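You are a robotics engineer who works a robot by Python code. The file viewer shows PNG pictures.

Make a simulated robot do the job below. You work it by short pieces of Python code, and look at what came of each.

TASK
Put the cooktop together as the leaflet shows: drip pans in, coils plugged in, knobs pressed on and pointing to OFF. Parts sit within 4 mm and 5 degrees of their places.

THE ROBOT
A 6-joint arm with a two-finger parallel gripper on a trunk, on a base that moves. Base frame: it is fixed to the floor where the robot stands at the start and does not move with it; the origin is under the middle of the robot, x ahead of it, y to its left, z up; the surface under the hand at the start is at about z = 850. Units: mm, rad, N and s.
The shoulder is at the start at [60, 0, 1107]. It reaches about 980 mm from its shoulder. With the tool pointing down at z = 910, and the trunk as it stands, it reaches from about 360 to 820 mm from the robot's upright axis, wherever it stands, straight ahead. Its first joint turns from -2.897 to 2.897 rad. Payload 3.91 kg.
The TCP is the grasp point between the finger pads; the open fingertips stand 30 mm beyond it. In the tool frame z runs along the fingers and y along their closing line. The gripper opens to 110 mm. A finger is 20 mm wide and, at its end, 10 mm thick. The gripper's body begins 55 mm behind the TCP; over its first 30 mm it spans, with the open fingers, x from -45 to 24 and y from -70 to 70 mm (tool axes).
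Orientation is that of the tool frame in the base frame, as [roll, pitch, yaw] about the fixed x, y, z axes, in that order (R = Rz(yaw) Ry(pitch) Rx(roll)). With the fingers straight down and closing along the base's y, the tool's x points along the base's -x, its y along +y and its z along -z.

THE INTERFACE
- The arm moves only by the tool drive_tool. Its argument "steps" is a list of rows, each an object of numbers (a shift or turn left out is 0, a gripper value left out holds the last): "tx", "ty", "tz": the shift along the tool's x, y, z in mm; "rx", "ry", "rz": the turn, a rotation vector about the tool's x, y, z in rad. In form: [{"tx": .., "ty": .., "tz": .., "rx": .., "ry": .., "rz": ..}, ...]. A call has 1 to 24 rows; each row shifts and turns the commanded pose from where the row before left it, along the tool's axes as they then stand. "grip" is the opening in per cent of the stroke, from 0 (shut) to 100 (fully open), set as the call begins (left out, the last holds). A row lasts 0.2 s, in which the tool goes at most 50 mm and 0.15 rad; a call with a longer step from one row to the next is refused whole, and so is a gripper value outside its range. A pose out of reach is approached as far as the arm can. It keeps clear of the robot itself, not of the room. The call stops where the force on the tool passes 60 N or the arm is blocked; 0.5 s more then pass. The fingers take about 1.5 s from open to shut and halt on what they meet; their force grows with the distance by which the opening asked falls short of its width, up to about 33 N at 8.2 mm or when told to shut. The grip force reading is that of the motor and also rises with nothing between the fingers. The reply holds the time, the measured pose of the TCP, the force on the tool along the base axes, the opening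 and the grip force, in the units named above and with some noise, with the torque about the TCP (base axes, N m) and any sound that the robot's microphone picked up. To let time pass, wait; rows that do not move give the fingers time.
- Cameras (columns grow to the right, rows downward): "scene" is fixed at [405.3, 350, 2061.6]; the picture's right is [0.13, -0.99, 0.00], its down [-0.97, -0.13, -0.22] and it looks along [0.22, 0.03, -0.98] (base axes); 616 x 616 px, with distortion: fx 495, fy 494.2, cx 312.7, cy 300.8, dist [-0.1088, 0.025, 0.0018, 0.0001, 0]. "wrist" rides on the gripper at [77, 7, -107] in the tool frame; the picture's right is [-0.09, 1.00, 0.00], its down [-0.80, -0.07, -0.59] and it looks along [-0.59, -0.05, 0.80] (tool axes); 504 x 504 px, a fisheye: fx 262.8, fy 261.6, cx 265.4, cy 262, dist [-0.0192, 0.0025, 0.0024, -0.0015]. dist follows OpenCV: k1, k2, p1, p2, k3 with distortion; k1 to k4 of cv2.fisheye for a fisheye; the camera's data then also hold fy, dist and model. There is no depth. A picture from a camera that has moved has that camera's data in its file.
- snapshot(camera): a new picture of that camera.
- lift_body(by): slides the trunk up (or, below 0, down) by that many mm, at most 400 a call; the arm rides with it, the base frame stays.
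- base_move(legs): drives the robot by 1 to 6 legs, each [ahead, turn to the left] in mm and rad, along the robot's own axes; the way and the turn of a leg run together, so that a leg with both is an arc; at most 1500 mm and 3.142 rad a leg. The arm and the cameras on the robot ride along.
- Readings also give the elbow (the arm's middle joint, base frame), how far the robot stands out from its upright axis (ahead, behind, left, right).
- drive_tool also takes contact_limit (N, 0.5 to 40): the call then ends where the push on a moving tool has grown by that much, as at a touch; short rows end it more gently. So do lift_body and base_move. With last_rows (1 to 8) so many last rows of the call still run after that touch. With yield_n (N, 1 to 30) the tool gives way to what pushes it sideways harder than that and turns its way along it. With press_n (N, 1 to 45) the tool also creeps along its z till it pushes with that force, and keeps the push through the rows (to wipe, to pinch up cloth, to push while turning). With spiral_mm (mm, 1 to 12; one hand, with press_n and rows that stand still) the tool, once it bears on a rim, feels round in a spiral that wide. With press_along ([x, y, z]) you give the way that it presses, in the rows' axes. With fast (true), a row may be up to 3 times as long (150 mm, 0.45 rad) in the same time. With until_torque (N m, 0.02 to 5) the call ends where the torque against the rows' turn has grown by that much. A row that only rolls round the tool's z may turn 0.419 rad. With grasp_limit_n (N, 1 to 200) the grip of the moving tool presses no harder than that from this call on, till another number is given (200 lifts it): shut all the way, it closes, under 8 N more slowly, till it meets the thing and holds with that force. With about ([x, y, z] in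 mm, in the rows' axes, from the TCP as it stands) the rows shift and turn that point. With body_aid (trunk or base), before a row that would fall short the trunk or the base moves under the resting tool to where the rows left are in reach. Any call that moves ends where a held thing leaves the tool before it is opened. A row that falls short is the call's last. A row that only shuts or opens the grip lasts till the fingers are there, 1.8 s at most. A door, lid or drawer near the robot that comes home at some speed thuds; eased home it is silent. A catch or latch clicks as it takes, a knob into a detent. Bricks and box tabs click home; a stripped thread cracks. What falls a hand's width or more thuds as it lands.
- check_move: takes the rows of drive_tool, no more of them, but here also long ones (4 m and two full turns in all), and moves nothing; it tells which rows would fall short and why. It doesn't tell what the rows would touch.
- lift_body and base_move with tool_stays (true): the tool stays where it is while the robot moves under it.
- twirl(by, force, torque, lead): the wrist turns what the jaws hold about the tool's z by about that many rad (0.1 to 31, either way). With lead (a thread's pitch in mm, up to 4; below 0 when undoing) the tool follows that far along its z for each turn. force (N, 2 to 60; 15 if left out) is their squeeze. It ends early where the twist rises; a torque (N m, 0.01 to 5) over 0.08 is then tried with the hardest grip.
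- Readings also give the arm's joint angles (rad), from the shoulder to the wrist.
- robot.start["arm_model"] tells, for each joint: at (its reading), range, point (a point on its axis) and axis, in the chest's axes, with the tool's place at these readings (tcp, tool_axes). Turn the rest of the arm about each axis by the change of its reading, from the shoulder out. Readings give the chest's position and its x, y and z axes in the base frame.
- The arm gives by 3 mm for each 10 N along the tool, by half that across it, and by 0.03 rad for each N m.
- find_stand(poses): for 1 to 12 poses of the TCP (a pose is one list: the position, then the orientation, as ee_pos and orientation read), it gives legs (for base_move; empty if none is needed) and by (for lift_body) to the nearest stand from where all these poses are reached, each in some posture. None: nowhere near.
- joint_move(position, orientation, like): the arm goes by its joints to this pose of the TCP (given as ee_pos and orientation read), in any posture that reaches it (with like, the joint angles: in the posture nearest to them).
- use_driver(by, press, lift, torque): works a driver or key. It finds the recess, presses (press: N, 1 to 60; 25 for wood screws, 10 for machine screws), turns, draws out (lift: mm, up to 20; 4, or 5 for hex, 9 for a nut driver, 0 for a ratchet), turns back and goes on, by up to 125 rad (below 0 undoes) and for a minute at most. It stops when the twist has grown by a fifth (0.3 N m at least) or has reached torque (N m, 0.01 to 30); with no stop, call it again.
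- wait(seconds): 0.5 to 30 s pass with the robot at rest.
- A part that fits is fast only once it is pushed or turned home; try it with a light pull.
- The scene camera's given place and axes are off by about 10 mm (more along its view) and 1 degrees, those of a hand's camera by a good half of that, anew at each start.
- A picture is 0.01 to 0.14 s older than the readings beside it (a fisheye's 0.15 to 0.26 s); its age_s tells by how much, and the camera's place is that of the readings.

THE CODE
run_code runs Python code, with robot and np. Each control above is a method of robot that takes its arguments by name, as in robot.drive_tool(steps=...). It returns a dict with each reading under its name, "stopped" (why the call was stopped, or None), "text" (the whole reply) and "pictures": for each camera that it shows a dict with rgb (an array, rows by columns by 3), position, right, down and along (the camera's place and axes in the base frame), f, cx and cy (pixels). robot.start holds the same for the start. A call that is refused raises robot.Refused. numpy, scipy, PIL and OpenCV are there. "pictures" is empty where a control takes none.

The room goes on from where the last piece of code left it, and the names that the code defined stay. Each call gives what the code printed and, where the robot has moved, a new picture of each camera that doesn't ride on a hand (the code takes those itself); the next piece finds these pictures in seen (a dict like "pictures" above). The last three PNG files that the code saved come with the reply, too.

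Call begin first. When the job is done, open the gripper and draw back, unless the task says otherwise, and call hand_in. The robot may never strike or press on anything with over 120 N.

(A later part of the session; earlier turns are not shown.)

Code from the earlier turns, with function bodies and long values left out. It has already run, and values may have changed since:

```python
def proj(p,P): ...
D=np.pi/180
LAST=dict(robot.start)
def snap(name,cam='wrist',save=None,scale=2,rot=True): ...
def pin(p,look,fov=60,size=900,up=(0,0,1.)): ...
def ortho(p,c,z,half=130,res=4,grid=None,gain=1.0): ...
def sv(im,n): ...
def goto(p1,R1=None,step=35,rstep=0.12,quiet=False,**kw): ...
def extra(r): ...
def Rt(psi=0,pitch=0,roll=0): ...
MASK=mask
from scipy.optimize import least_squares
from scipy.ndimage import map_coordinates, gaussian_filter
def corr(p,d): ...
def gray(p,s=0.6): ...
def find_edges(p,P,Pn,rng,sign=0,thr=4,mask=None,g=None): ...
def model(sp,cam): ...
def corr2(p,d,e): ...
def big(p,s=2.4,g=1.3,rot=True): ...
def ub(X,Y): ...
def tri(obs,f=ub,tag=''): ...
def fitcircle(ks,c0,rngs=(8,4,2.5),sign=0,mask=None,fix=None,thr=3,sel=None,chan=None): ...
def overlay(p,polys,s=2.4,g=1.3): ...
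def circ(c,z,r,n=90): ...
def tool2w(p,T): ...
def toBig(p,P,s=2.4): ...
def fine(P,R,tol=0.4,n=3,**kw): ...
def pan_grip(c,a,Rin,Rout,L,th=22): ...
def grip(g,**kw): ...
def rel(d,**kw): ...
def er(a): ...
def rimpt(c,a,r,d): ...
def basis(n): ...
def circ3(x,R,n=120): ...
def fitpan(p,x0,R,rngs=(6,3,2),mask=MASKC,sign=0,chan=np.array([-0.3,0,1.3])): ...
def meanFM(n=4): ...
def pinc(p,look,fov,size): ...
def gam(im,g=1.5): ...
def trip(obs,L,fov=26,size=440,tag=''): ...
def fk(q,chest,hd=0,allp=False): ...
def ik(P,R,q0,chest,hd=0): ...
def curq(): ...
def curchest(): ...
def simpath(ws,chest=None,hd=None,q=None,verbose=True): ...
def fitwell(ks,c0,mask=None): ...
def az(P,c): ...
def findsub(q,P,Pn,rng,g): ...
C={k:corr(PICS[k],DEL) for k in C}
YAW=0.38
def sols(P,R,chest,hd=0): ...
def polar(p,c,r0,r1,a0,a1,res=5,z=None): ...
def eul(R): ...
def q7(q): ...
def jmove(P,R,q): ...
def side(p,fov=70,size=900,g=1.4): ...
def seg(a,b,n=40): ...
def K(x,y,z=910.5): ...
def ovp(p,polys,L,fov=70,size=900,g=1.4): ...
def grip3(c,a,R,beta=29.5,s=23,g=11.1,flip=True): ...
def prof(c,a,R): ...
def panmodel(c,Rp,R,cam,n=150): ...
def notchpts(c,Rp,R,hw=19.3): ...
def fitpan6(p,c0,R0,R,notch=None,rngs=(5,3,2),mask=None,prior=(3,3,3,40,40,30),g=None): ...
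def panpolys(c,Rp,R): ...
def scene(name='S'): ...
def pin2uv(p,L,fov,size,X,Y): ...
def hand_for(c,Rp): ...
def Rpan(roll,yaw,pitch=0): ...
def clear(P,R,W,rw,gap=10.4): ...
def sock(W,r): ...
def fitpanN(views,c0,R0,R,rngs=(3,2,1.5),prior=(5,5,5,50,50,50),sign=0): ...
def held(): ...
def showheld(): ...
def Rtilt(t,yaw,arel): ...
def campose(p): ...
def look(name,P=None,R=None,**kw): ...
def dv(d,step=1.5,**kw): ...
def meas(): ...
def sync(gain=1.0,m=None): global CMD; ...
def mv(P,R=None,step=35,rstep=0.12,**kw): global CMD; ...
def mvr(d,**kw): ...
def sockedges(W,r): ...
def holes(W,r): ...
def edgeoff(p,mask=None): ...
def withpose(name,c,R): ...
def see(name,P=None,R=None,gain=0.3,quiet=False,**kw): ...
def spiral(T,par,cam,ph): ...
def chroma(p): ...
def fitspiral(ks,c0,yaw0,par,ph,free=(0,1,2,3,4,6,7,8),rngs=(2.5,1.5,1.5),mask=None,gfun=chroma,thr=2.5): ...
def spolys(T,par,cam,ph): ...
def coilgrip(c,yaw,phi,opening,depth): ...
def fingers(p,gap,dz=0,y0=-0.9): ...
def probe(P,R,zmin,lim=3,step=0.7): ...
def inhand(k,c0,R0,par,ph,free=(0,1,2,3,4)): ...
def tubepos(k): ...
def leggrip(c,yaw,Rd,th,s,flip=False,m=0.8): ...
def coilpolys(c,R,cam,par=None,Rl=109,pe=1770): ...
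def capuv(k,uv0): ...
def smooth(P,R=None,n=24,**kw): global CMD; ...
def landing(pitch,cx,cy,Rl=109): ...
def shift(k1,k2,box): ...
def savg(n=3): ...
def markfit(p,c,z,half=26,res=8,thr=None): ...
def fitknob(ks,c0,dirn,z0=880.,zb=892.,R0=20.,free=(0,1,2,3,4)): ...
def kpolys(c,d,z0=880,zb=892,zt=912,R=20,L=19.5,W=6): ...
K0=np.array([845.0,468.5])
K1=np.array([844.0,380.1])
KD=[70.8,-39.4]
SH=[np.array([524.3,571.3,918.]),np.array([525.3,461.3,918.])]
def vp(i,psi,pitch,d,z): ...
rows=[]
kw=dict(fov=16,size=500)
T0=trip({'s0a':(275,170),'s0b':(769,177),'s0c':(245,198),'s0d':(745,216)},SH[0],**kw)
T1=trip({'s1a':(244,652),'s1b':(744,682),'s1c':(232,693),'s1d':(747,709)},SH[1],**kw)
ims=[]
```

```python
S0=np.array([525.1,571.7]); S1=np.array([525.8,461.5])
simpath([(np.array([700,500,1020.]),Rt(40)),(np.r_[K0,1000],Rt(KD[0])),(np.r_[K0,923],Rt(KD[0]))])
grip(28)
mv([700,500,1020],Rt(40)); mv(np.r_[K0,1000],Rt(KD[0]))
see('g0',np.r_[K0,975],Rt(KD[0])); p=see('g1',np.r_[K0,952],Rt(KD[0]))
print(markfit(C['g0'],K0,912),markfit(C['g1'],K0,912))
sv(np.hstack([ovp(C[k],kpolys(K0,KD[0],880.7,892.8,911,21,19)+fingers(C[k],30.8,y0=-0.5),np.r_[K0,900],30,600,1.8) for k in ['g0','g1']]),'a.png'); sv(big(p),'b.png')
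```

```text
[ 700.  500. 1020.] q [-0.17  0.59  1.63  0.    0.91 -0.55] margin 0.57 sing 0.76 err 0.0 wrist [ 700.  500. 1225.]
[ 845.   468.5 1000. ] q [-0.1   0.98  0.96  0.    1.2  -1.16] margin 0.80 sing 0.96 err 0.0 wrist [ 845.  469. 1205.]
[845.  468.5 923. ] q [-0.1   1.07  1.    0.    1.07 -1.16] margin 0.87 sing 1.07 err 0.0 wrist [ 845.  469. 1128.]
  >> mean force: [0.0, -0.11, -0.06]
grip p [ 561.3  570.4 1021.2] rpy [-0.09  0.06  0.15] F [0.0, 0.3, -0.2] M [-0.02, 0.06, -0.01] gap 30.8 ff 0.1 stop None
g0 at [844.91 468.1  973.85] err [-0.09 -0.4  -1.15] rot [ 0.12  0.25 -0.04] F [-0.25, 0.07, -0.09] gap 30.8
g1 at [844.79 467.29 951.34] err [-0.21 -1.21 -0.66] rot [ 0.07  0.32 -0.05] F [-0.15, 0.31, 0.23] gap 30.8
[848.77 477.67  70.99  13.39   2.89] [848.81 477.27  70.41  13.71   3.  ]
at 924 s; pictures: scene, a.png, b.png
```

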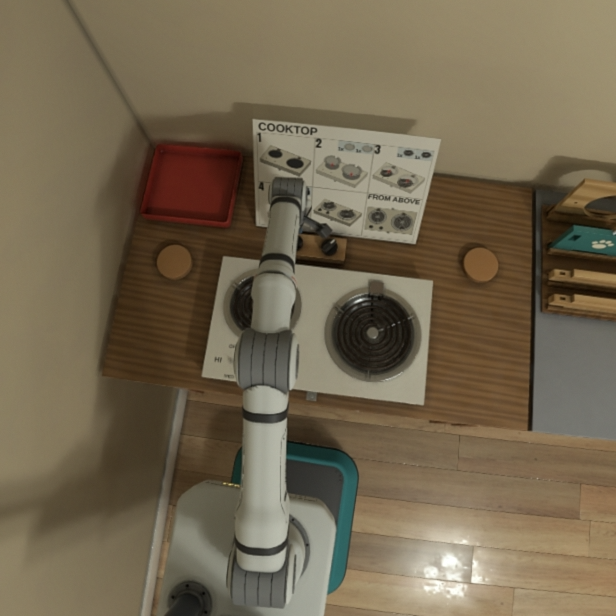

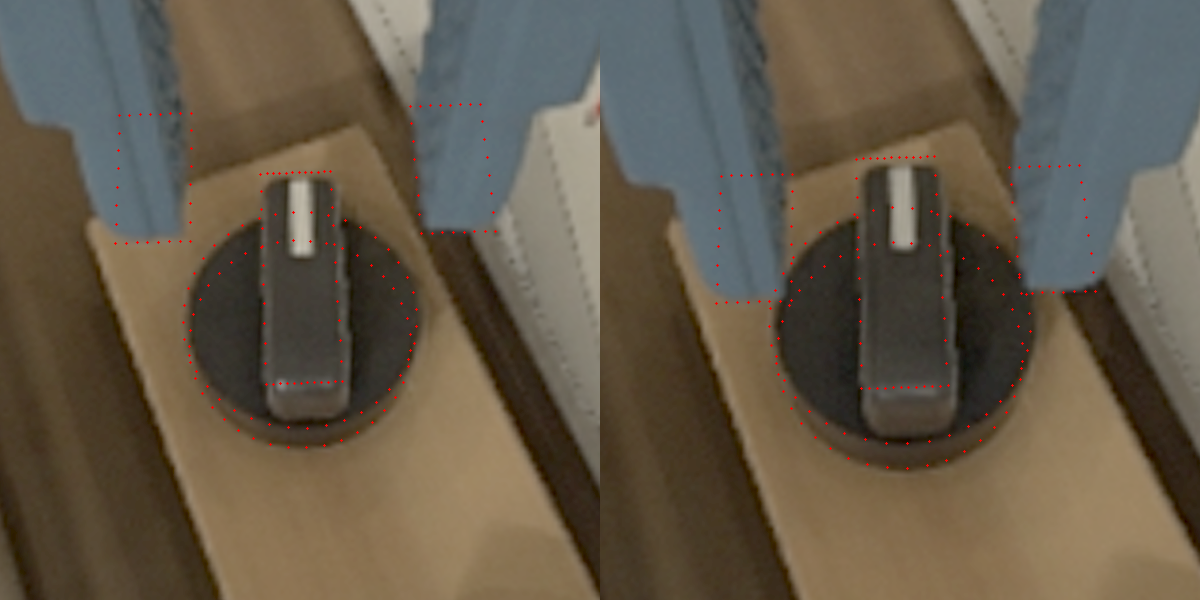

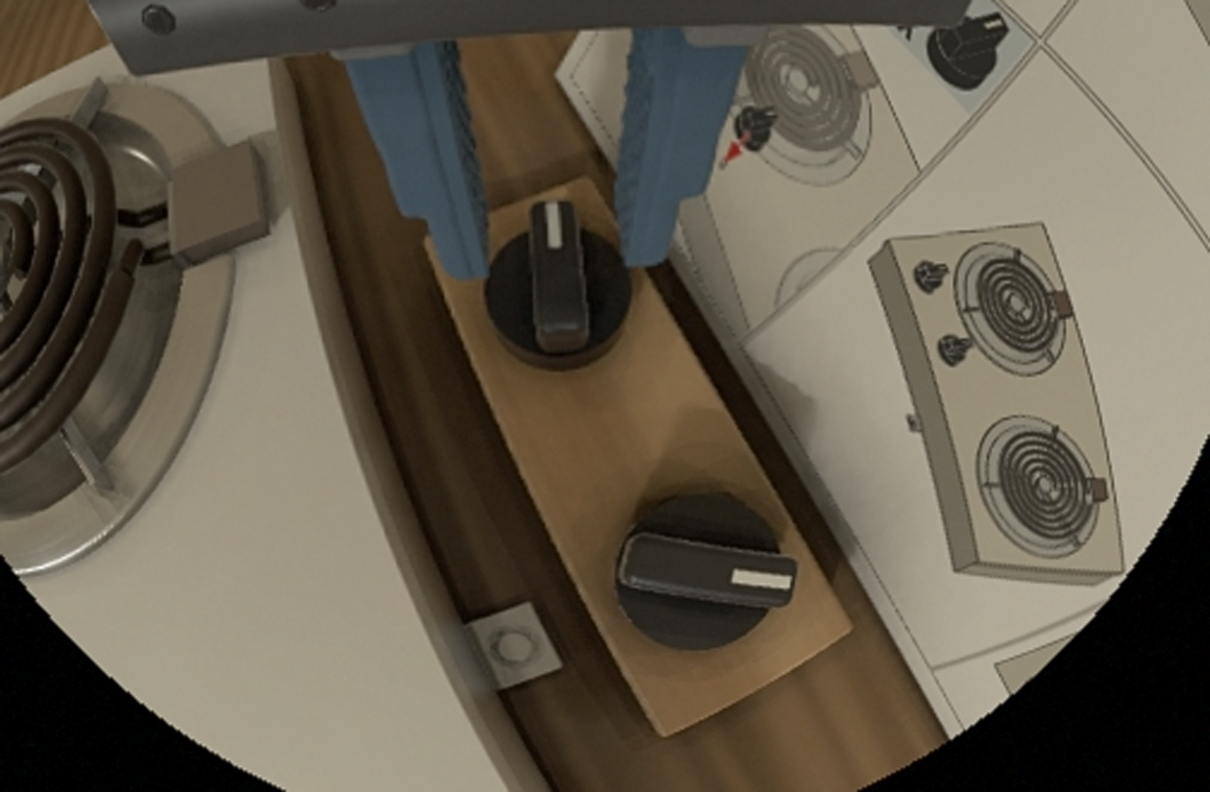

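```python
G0=np.array([845.0,468.0])
grip(19)
mv(np.r_[G0,928],Rt(KD[0]),step=6)
for z in np.arange(926,919.9,-1):
    mv(np.r_[G0,z],step=0.5); F,M=meanFM(1); print(z,F,M)
    if F[2]>1.2: break
p=see('g2',gain=0)
sv(big(p),'a.png')
```

```text
>> mean force: [-0.1, 0.06, -0.05]
grip p [845.8 469.1 950.6] rpy [ 0.21  0.06 70.85] F [0.5, 0.4, 0.3] M [0.01, 0.03, 0.01] gap 20.7 ff 0.1 stop None
926.0 [-0.1  -0.19  0.26] [ 0.01 -0.01  0.02]
925.0 [ 0.15  0.02 -0.27] [-0.03  0.01  0.01]
924.0 [-0.46  0.05  0.3 ] [0. 0. 0.]
923.0 [0.28 0.01 0.31] [-0.03  0.    0.01]
922.0 [-0.69 -0.08  2.67] [ 0.02 -0.03 -0.02]
g2 at [844.82 467.37 922.77] err [-0.18 -0.63  0.77] rot [0.03 0.2  0.03] F [-1.0, -0.33, 2.61] gap 20.6
at 933 s; pictures: scene, a.png
```

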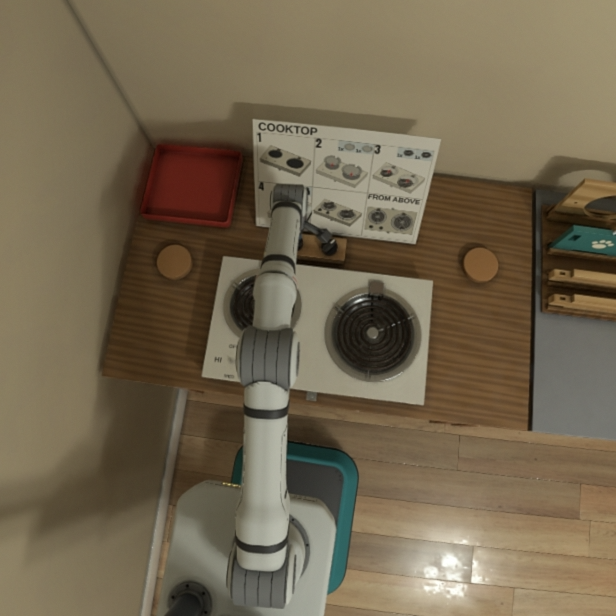

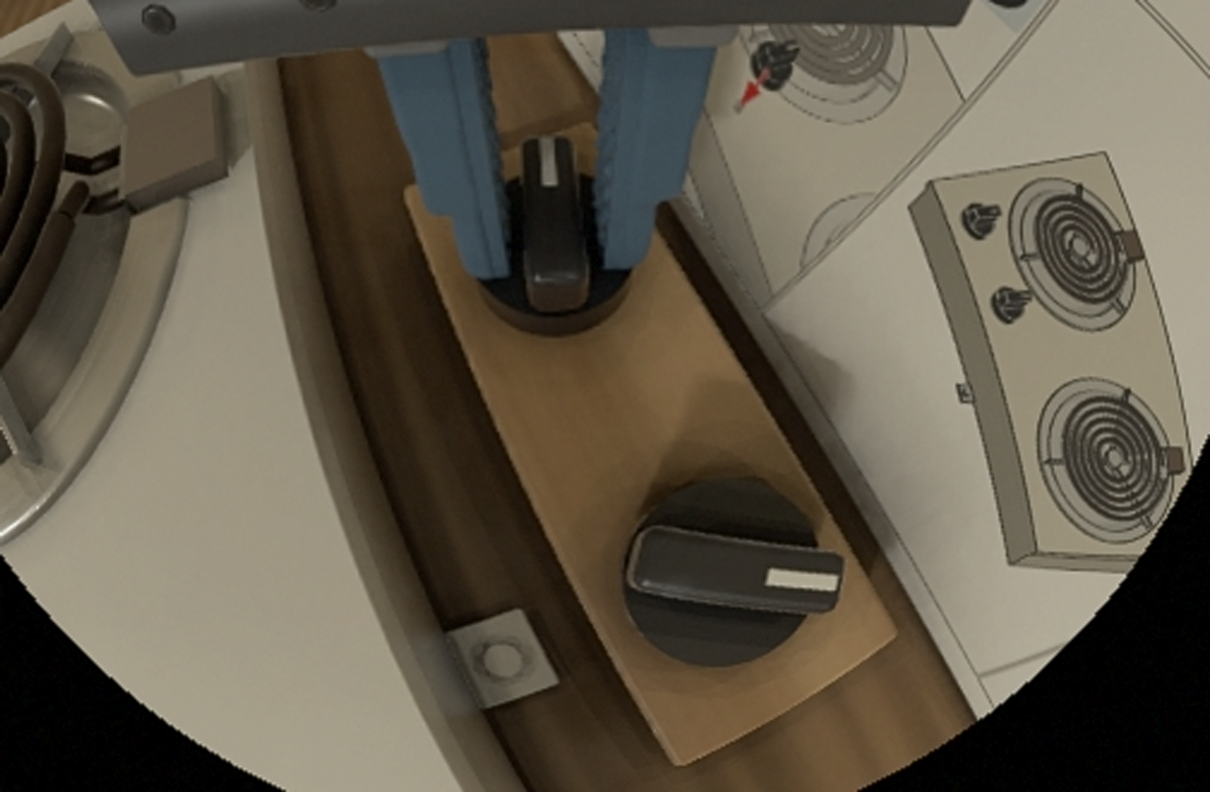

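```python
mv(np.r_[G0,923.3],step=0.7)
grip(0); print(meanFM(2))
pa=see('g3',gain=0)
for dz in (2,4,10):
    ok=mvr([0,0,dz],step=2,contact_limit=8); print(ok,meanFM(1))
    if not ok: break
pb=see('g4',gain=0)
sv(np.hstack([big(pa)[:450,300:800],big(pb)[:450,300:800]]),'a.png')
```

```text
>> mean force: [0.21, -0.19, 1.0]
grip p [845.7 467.2 922.7] rpy [-0.21 -0.29 70.74] F [0.7, -0.5, 1.0] M [0.02, -0.02, 0.01] gap 11.7 ff 32.8 stop None
(array([ 0.12, -0.11,  1.2 ]), array([ 0.02, -0.03, -0.01]))
g3 at [845.02 468.36 923.53] err [0.02 0.36 0.23] rot [ 0.21 -0.23 -0.06] F [0.34, 0.03, 1.47] gap 11.7
True (array([-0.19,  0.53, -0.37]), array([ 0.01,  0.  , -0.04]))
True (array([-0.05,  0.32, -0.43]), array([ 0.06,  0.  , -0.01]))
True (array([-0.13, -0.13,  0.  ]), array([ 0.  , -0.03, -0.02]))
g4 at [845.9  466.86 937.39] err [ 0.9  -1.14 -1.91] rot [ 0.12 -0.2  -0.09] F [0.32, 0.04, -0.22] gap 11.7
at 941 s; pictures: scene, a.png
```

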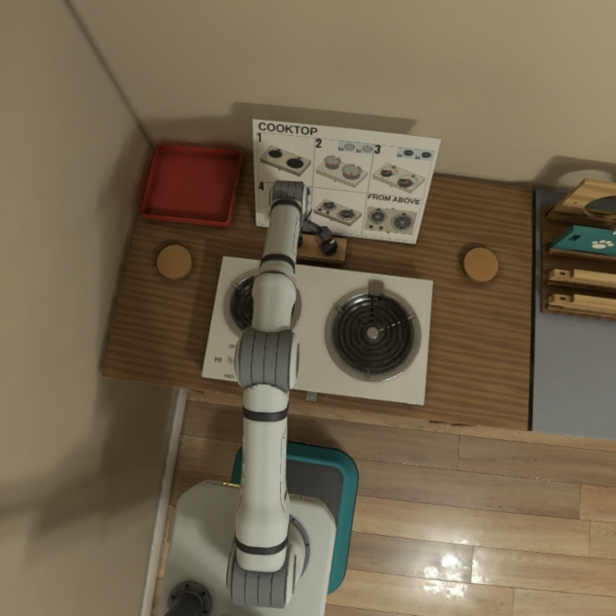

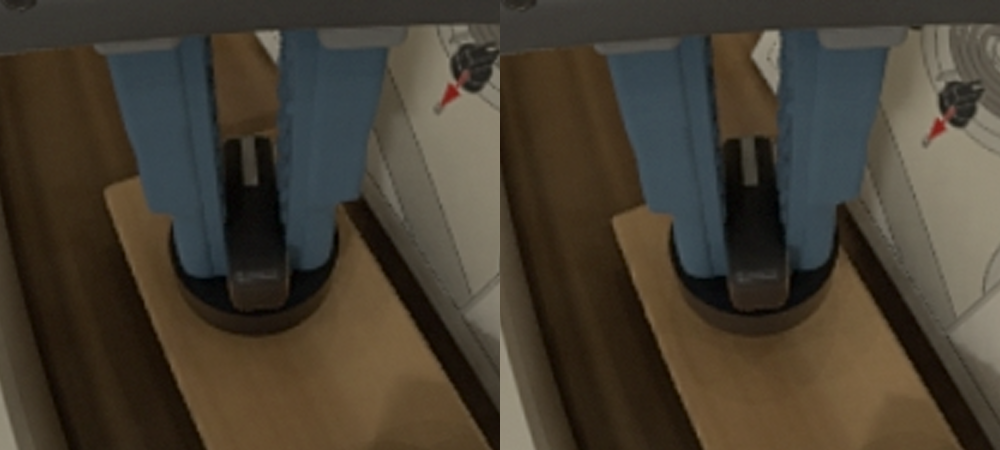

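```python
mvr([0,0,65],step=20)
mv([700,520,1010],Rt(30)); mv([S0[0]+28,S0[1],1005],Rt(YAW))
p=see('h0',[S0[0]+28,S0[1],972],Rt(YAW),step=12)
p=see('h1'); p=see('h2')
def inhand(k,zb=42.4,R0=21.0):
    p=C[k]; c,R=p['tcp']; a=np.arange(-75,76,3.)*D; u=np.stack([np.cos(a),np.sin(a),0*a],1)@R.T
    g=gaussian_filter(p['rgb'][...,0].astype(float),0.6); v=np.array([0,-0.5,R0]); m=np.ones_like(MASK)
    P=lambda v: c+R@np.array([v[0],v[1],zb])+v[2]*u
    for rng in (4,2,1.5):
        ok,X,nn=find_edges(p,P(v),P(v)+u,rng,1,6,m,g)
        f=least_squares(lambda v:np.r_[((proj(p,P(v))-X)*nn).sum(1)[ok],(v[2]-R0)*1.0],v,loss='cauchy',f_scale=0.4); v=f.x
    print(k,'in hand',v,ok.sum(),np.median(np.abs(f.fun)).round(2)); return v
for k in ['g3','g4','h0','h1','h2']: v=inhand(k)
c,R=C['h2']['tcp']; kc=c+R@np.array([v[0],v[1],42.4])
def dshaft(S,z,yaw=YAW):
    P=circ(S,z,3,36); d=(P-np.r_[S,z])@er(yaw); P=P+np.outer(np.maximum(-1.5-d,0),er(yaw)); return P
sv(ovp(C['h2'],[circ(kc,kc[2],21,60),dshaft(S0,910.5),circ(S0,924,1.9,12)],np.r_[S0+[12,0],920],28,900,1.5),'a.png'); sv(big(p),'b.png')
```

```text
h0 at [554.6  572.84 971.61] err [ 1.5   1.14 -0.39] rot [-0.12  0.03  0.01] F [0.15, 0.03, 0.03] gap 11.7
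h1 at [554.6  572.84 971.61] err [ 1.05  0.8  -0.27] rot [-0.08  0.02  0.01] F [0.48, -0.33, -0.39] gap 11.7
h2 at [554.6  572.84 971.71] err [ 0.73  0.56 -0.09] rot [-0.06  0.01  0.  ] F [-0.06, -0.27, -0.34] gap 11.7
g3 in hand [ 0.17 -0.14 20.97] 47 0.02
g4 in hand [ 0.44 -0.14 20.71] 46 0.03
h0 in hand [ 0.3  -0.22 20.77] 43 0.03
h1 in hand [ 0.25 -0.19 20.82] 43 0.01
h2 in hand [ 0.24 -0.19 20.84] 43 0.03
at 948 s; pictures: scene, a.png, b.png
```

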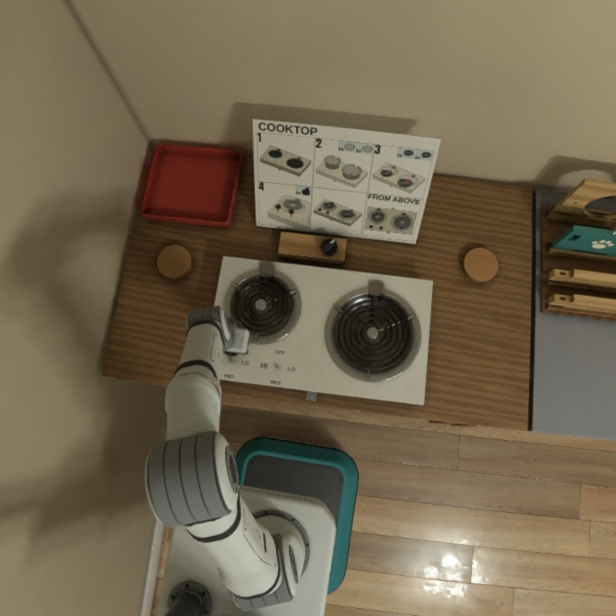

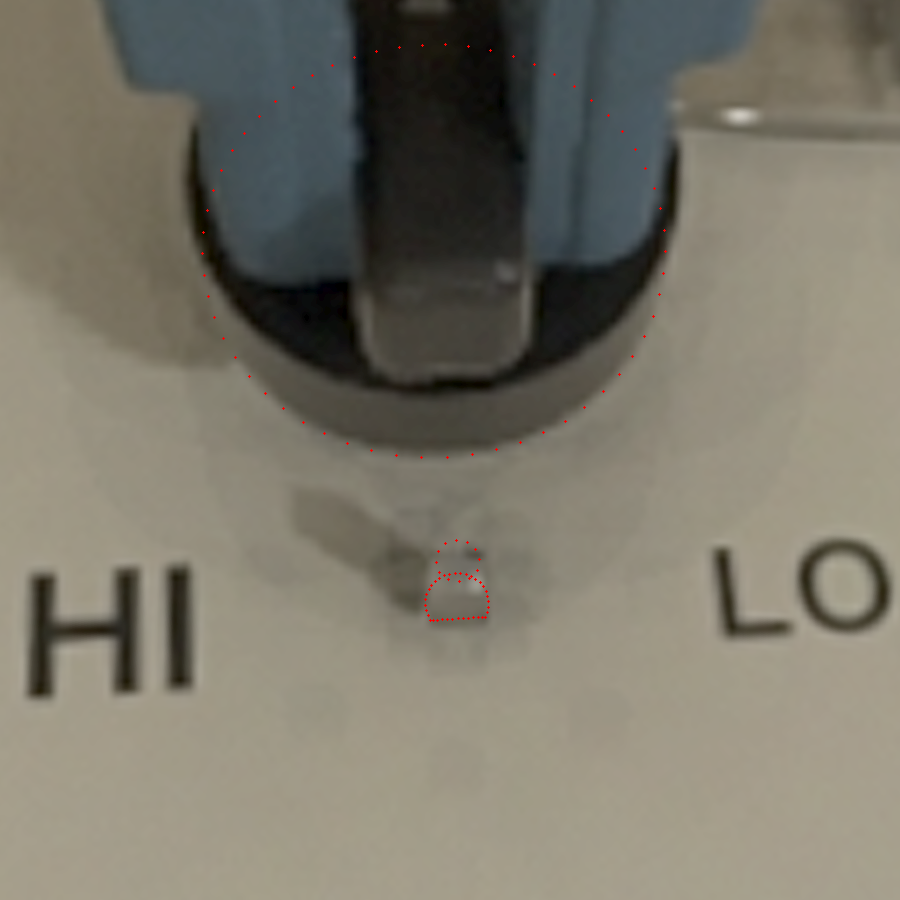

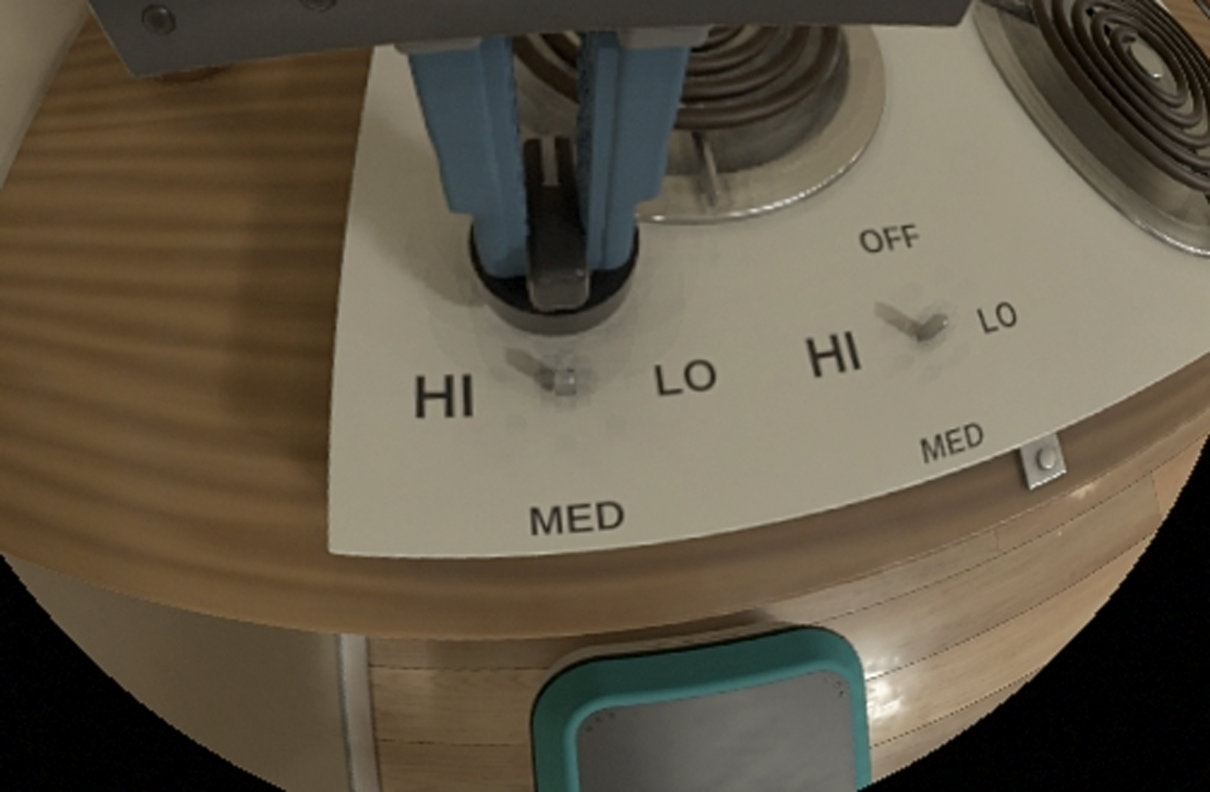

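```python
TG=np.array([525.0,571.9])
mv(np.r_[TG,972],Rt(YAW),step=6); mv(np.r_[TG,968],step=2)
def down(TG,zs,lim=5,cl=15):
    for z in zs:
        ok=mv(np.r_[TG,z],step=0.5,contact_limit=cl); F,M=meanFM(1); print(z,ok,F,M,LAST['ee_pos'])
        if not ok or F[2]>lim: break
down(TG,np.arange(967,955.9,-1))
p=see('h3',gain=0); inhand('h3'); sv(big(p),'a.png')
```

```text
967.0 True [0.32 0.09 0.09] [0.01 0.01 0.03] [525.3, 571.2, 965.8]
966.0 True [-0.12  0.12 -0.36] [ 0.01 -0.03 -0.01] [525.5, 571.3, 965.5]
965.0 True [ 0.    0.13 -0.17] [-0.02 -0.03  0.  ] [525.7, 570.7, 965.0]
964.0 True [-0.5   1.33  0.37] [ 0.05  0.03 -0.01] [526.7, 570.8, 963.6]
963.0 True [-1.07  2.54  0.81] [0.12 0.05 0.  ] [524.3, 569.5, 962.7]
962.0 True [-0.44  0.34 -0.48] [ 0.01 -0.01  0.  ] [526.5, 571.4, 961.1]
961.0 True [-0.18 -0.11 -0.21] [ 0.03  0.01 -0.02] [526.5, 571.4, 959.7]
960.0 True [-0.44 -0.03 -0.11] [0.01 0.   0.02] [526.5, 571.4, 959.7]
959.0 True [-1.05  2.27  0.19] [ 0.1   0.06 -0.02] [525.1, 571.1, 959.7]
958.0 True [-0.9   3.08  0.25] [0.11 0.06 0.  ] [525.1, 570.7, 958.0]
957.0 True [-0.38  1.04 -0.39] [ 0.   -0.01 -0.02] [525.7, 570.8, 955.8]
956.0 True [-1.22  2.79  0.65] [0.07 0.05 0.02] [525.0, 570.7, 954.8]
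h3 at [525.53 570.25 955.38] err [ 0.53 -1.65 -0.62] rot [0.   0.11 0.  ] F [-1.64, 2.15, 0.32] gap 11.7
h3 in hand [ 0.09 -0.23 20.96] 43 0.05
at 965 s; pictures: scene, a.png
```

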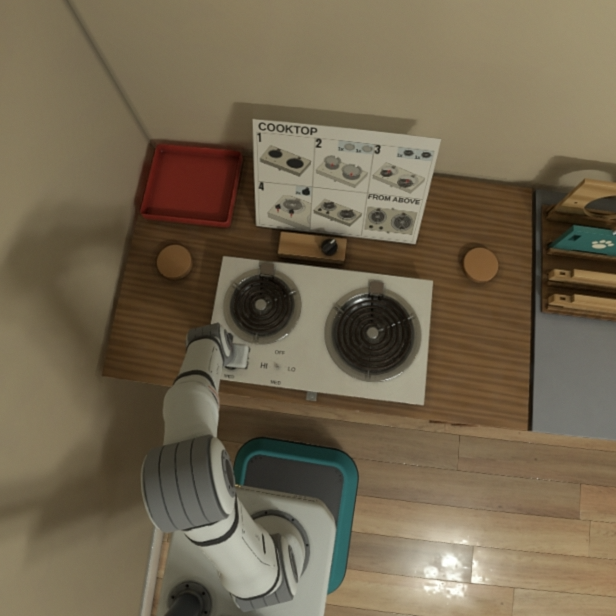

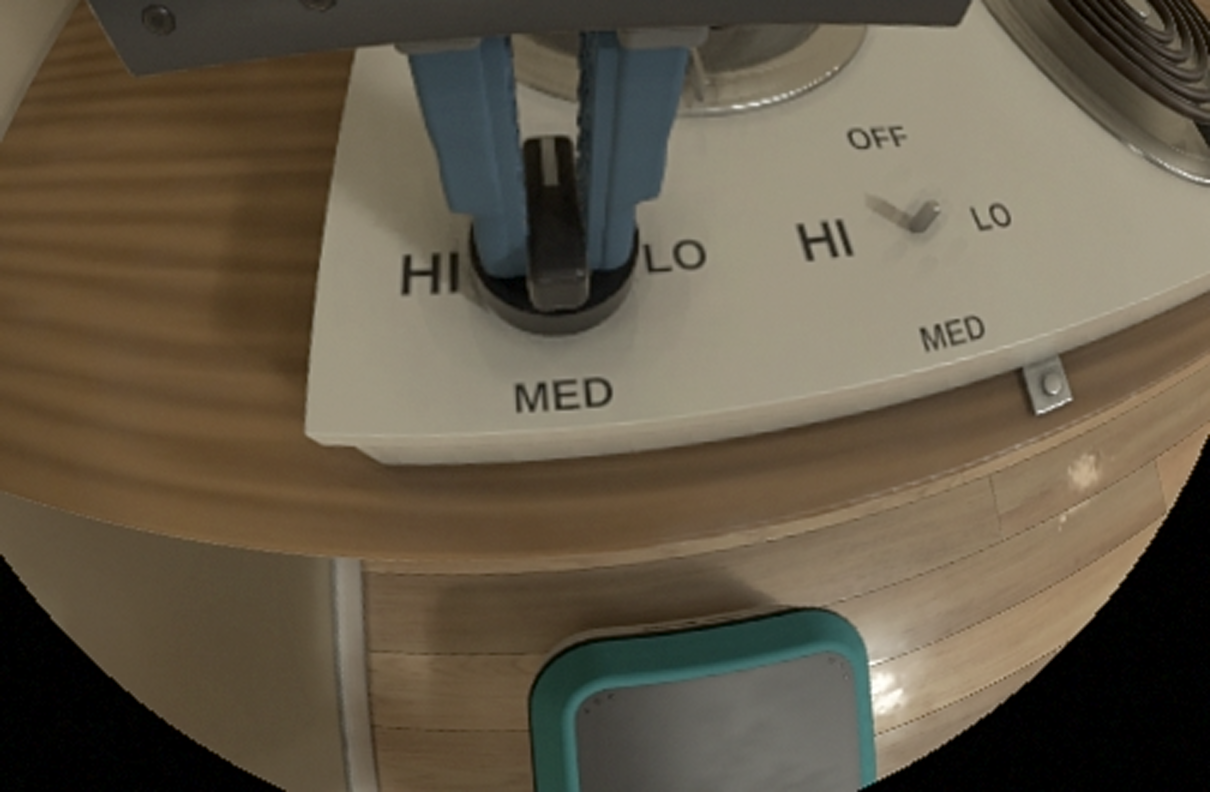

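```python
TG=TG+[-0.3,0.6]
down(TG,np.arange(956,947.9,-1),lim=11,cl=20)
p=see('h4',gain=0); inhand('h4'); sv(big(p),'a.png')
```

```text
956.0 True [-0.26  0.1   0.18] [ 0.02  0.01 -0.02] [525.0, 570.9, 954.5]
955.0 True [-0.38  0.3   0.3 ] [-0.01 -0.01  0.  ] [526.7, 570.4, 955.6]
  >> heard: snap
954.0 True [-2.32  1.04  2.63] [ 0.06 -0.1  -0.05] [524.9, 570.8, 953.5]
953.0 True [-1.14 -0.17  5.88] [ 0.05 -0.06 -0.05] [524.9, 570.8, 953.5]
952.0 True [-1.44 -0.57  8.42] [ 0.04 -0.07  0.01] [524.9, 570.8, 953.5]
951.0 True [-1.34 -0.29 11.06] [ 0.06 -0.06 -0.01] [524.9, 570.8, 953.5]
h4 at [524.11 571.16 954.95] err [-0.59 -1.34  3.95] rot [-0.06 -0.3   0.02] F [-1.4, -0.74, 10.99] gap 11.7
h4 in hand [ 0.18 -0.22 20.89] 43 0.03
at 973 s; pictures: scene, a.png
```

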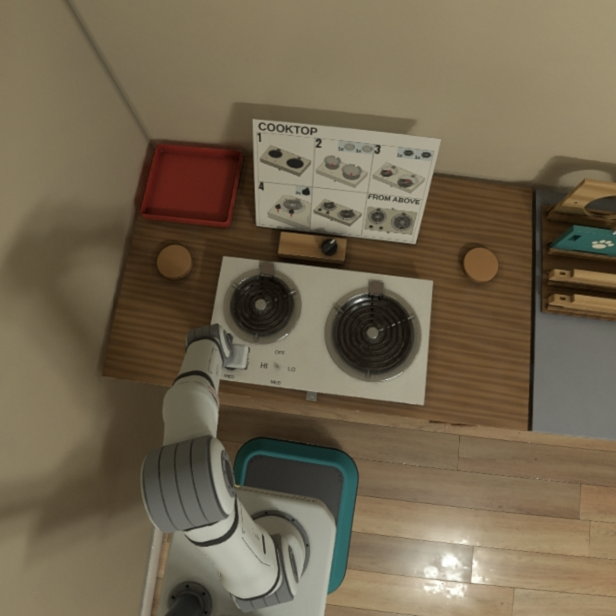

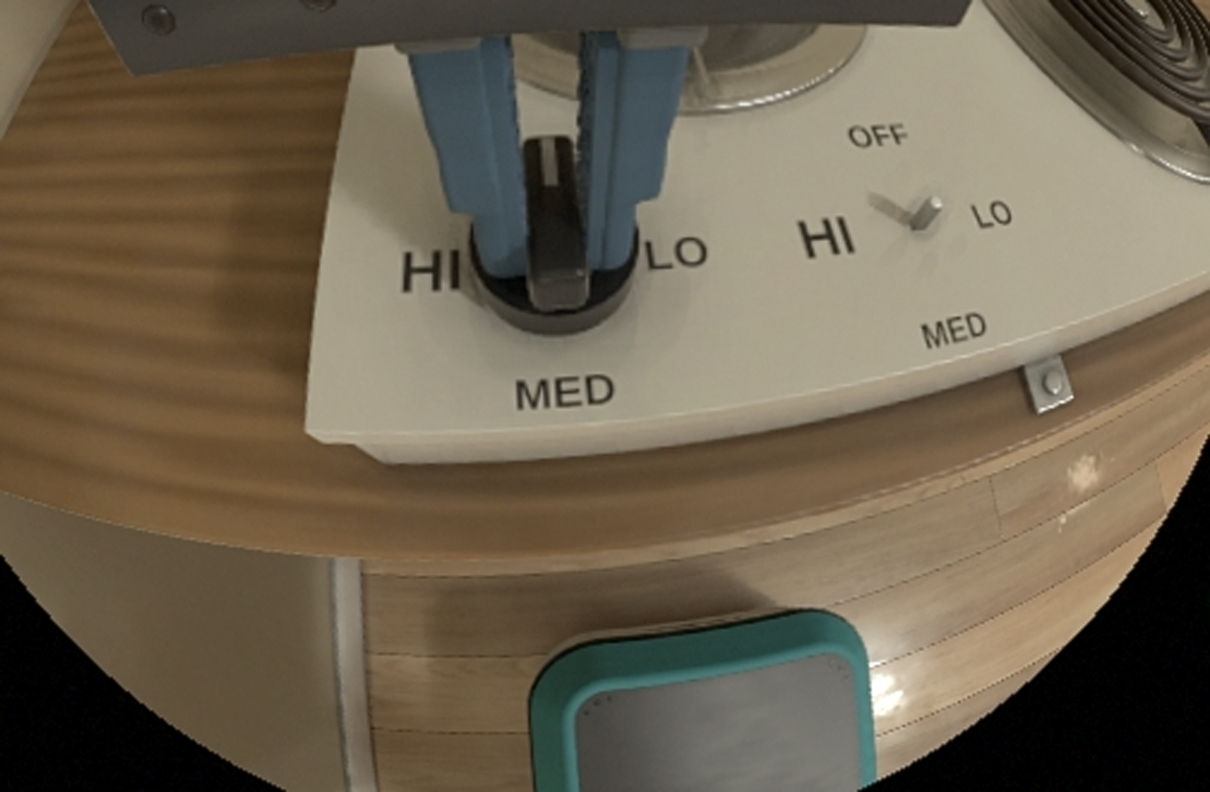

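```python
for z in (954.8,955.6,956.0):
    mv(np.r_[TG,z],step=1); F,M=meanFM(1); print(z,F,M)
    if F[2]<-2: break
mv(np.r_[TG,954.9],step=1)
grip(26)
mv(np.r_[TG,985],step=8); print(meanFM(1))
p=see('h5',np.r_[TG+[25,0],1000]); print(markfit(p,S0,943.3))
sv(big(p),'a.png')
mv([640,480,1020],Rt(-20)); mv(np.r_[K1,1000],Rt(KD[1]))
see('j0',np.r_[K1,975],Rt(KD[1])); p=see('j1',np.r_[K1,952],Rt(KD[1]))
m0,m1=markfit(C['j0'],K1,912),markfit(C['j1'],K1,912); print(m0,m1)
sv(np.hstack([ovp(C[k],kpolys(K1,KD[1],880.7,892.8,911,21,19)+fingers(C[k],28.6,y0=-0.5),np.r_[K1,900],30,600,1.8) for k in ['j0','j1']]),'b.png')
```

```text
954.8 [-1.04 -0.33  3.02] [ 0.06 -0.09  0.02]
955.6 [-0.19 -0.4   0.2 ] [ 0.07 -0.13 -0.03]
956.0 [-1.25 -0.31 -2.72] [ 0.02 -0.12  0.01]
  >> mean force: [-0.29, -0.2, 0.14]
grip p [525.2 570.8 953.4] rpy [-0.03 -0.29  0.44] F [0.4, -1.0, 0.3] M [-0.01, 0.01, -0.01] gap 28.7 ff 0.1 stop None
(array([-0.29,  0.28, -0.2 ]), array([ 0.02, -0.02,  0.01]))
h5 at [549.57 570.79 999.55] err [-0.13 -1.71 -0.45] rot [-0.07 -0.23 -0.01] F [0.07, -0.24, -0.02] gap 28.7
[534.81 571.55   0.34  13.31   2.98]
j0 at [844.96 380.95 973.82] err [ 0.96  0.85 -1.18] rot [ 0.15 -0.02  0.09] F [-0.05, 0.37, -0.04] gap 28.7
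j1 at [844.95 378.47 950.6 ] err [ 0.95 -1.63 -1.4 ] rot [0.14 0.   0.02] F [0.32, -0.02, 0.29] gap 28.7
[851.68 373.75 -39.23  13.51   2.95] [852.67 372.75 -39.17  13.79   2.52]
at 986 s; pictures: scene, a.png, b.png
```

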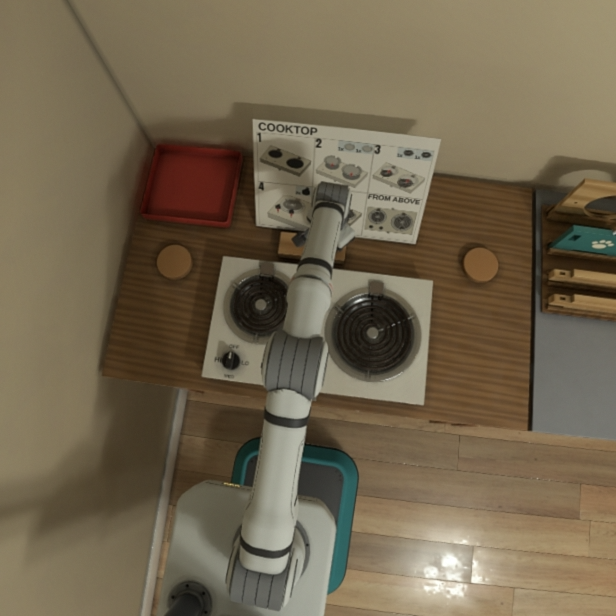

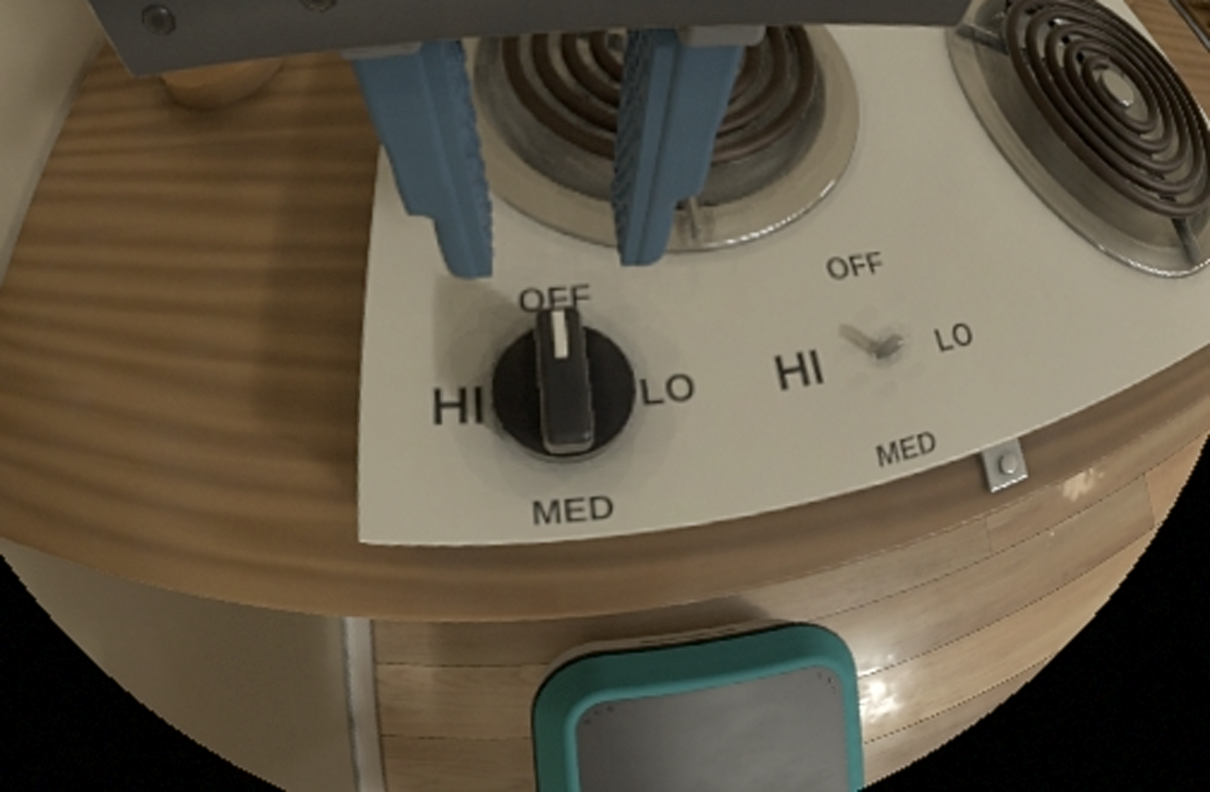

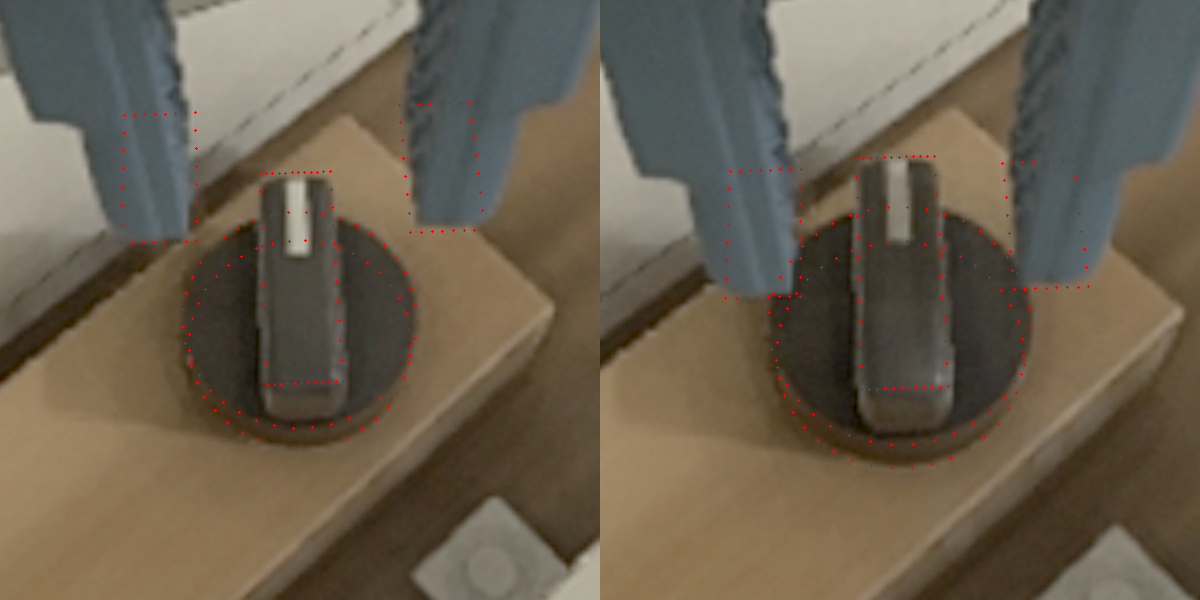

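```python
G1=np.array([844.7,379.7])
grip(19)
mv(np.r_[G1,928],Rt(-39.3),step=6)
for z in np.arange(925,919.9,-1):
    mv(np.r_[G1,z],step=0.5); F,M=meanFM(1); print(z,F,M)
    if F[2]>1.2: break
zt=z+F[2]*0.3; print('touch',zt)
mv(np.r_[G1,zt+0.5],step=0.7)
grip(0); print(meanFM(1))
pa=see('j3',gain=0)
for dz in (2,4,10):
    ok=mvr([0,0,dz],step=2,contact_limit=8); print(ok,meanFM(1))
    if not ok: break
pb=see('j4',gain=0); inhand('j3'); inhand('j4')
sv(np.hstack([big(pa)[:450,300:800],big(pb)[:450,300:800]]),'a.png')
```

```text
>> mean force: [0.15, -0.39, 0.24]
grip p [845.  378.5 950.3] rpy [  0.03   0.11 -39.4 ] F [-0.2, -0.7, -0.1] M [0.02, 0.04, -0.01] gap 20.7 ff 0.2 stop None
925.0 [-0.06 -0.03  0.09] [0.   0.01 0.  ]
924.0 [ 0.34  0.28 -0.34] [ 0.02  0.   -0.03]
923.0 [-0.74  0.16  1.31] [-0.05  0.03 -0.03]
touch 923.393
  >> mean force: [-0.04, 0.2, 0.09]
grip p [846.  379.4 923.7] rpy [ -0.03   0.11 -39.4 ] F [-0.1, 0.2, -0.3] M [0.01, -0.01, 0.01] gap 11.9 ff 33.0 stop None
(array([ 0.04, -0.2 , -0.03]), array([-0.04,  0.01,  0.01]))
j3 at [845.37 379.73 924.02] err [0.67 0.03 0.13] rot [0.13 0.19 0.01] F [-0.19, 0.16, -0.35] gap 11.9
True (array([-0.23,  0.29,  0.11]), array([-0.02,  0.  ,  0.01]))
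True (array([ 0.36, -0.05, -0.54]), array([-0.01, -0.02,  0.  ]))
True (array([-0.24,  0.27, -0.5 ]), array([ 0.  , -0.02,  0.  ]))
j4 at [846.06 381.23 939.17] err [ 1.36  1.53 -0.73] rot [ 0.16  0.12 -0.06] F [-0.32, -0.2, -0.06] gap 11.9
j3 in hand [ 1.21 -0.14 21.  ] 31 0.03
j4 in hand [ 1.52 -0.19 20.65] 34 0.08
at 1000 s; pictures: scene, a.png
```

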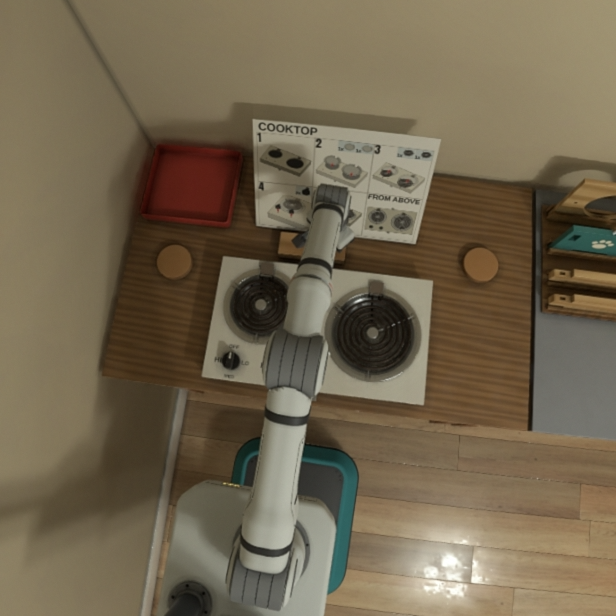

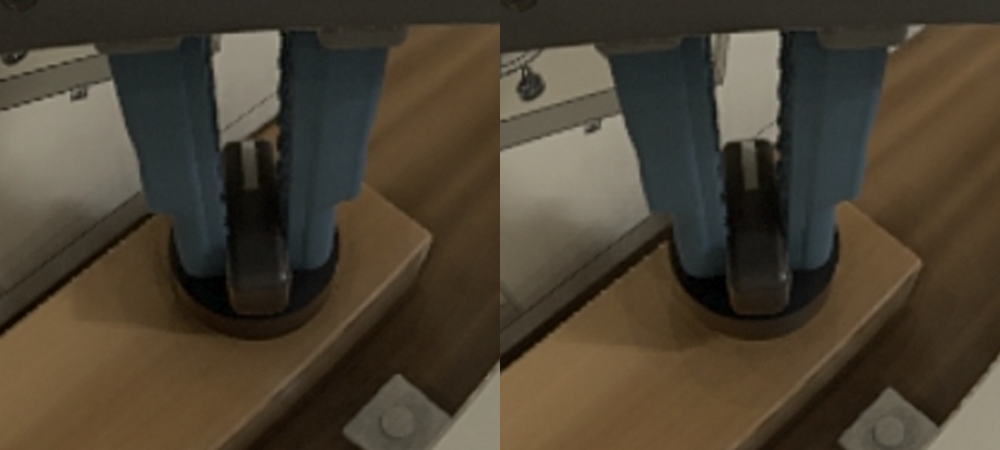

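```python
mvr([0,0,65],step=20)
mv([700,430,1010],Rt(-20)); mv([S1[0]+28,S1[1],1005],Rt(YAW))
p=see('h6',[S1[0]+28,S1[1],972],Rt(YAW),step=12)
v=inhand('h6',42.6)
c,R=C['h6']['tcp']; kc=c+R@np.array([v[0],v[1],42.6]); print(c,kc)
sv(np.hstack([ovp(C['h6'],[circ(kc,kc[2],21,60),dshaft(S1,910.5),circ(S1,924,1.9,12)],np.r_[S1+[12,0],920],28,800,1.5),ovp(C['h6'],[],np.r_[S1+[12,0],920],28,800,1.0)]),'a.png')
# labels, compared with the left shaft's picture
def labelc(p,S):
    o=ortho(p,S,910.5,half=48,res=6).astype(float).mean(2); n=o.shape[0]; u,w=np.meshgrid(np.arange(n),np.arange(n)); X=48-w/6; Y=48-u/6
    out=[]
    for (x,y,hx,hy) in [(0,32.5,8,10.5),(0,-33,7,11),(-35,0,6,14)]:
        m=(abs(X-x)<hx)&(abs(Y-y)<hy); bg=np.percentile(o[m],85); wt=np.clip((bg*0.8-o)/bg,0,None)*m
        out.append([(wt*X).sum()/wt.sum(),(wt*Y).sum()/wt.sum()])
    return np.array(out)
print(labelc(C['h2'],S0)); print(labelc(C['h6'],S1))
```

```text
h6 at [553.06 461.53 971.83] err [-0.74  0.03 -0.17] rot [-0.25 -0.12 -0.11] F [0.04, 0.17, -0.46] gap 11.9
h6 in hand [ 1.42 -0.18 20.7 ] 43 0.02
[553.58 461.51 971.95] [552.19 461.26 929.35]
[[ -0.79  32.64]
 [ -0.74 -33.11]
 [-36.21   0.45]]
[[  0.27  33.37]
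 [  0.36 -32.7 ]
 [-35.35   0.91]]
at 1006 s; pictures: scene, a.png
```

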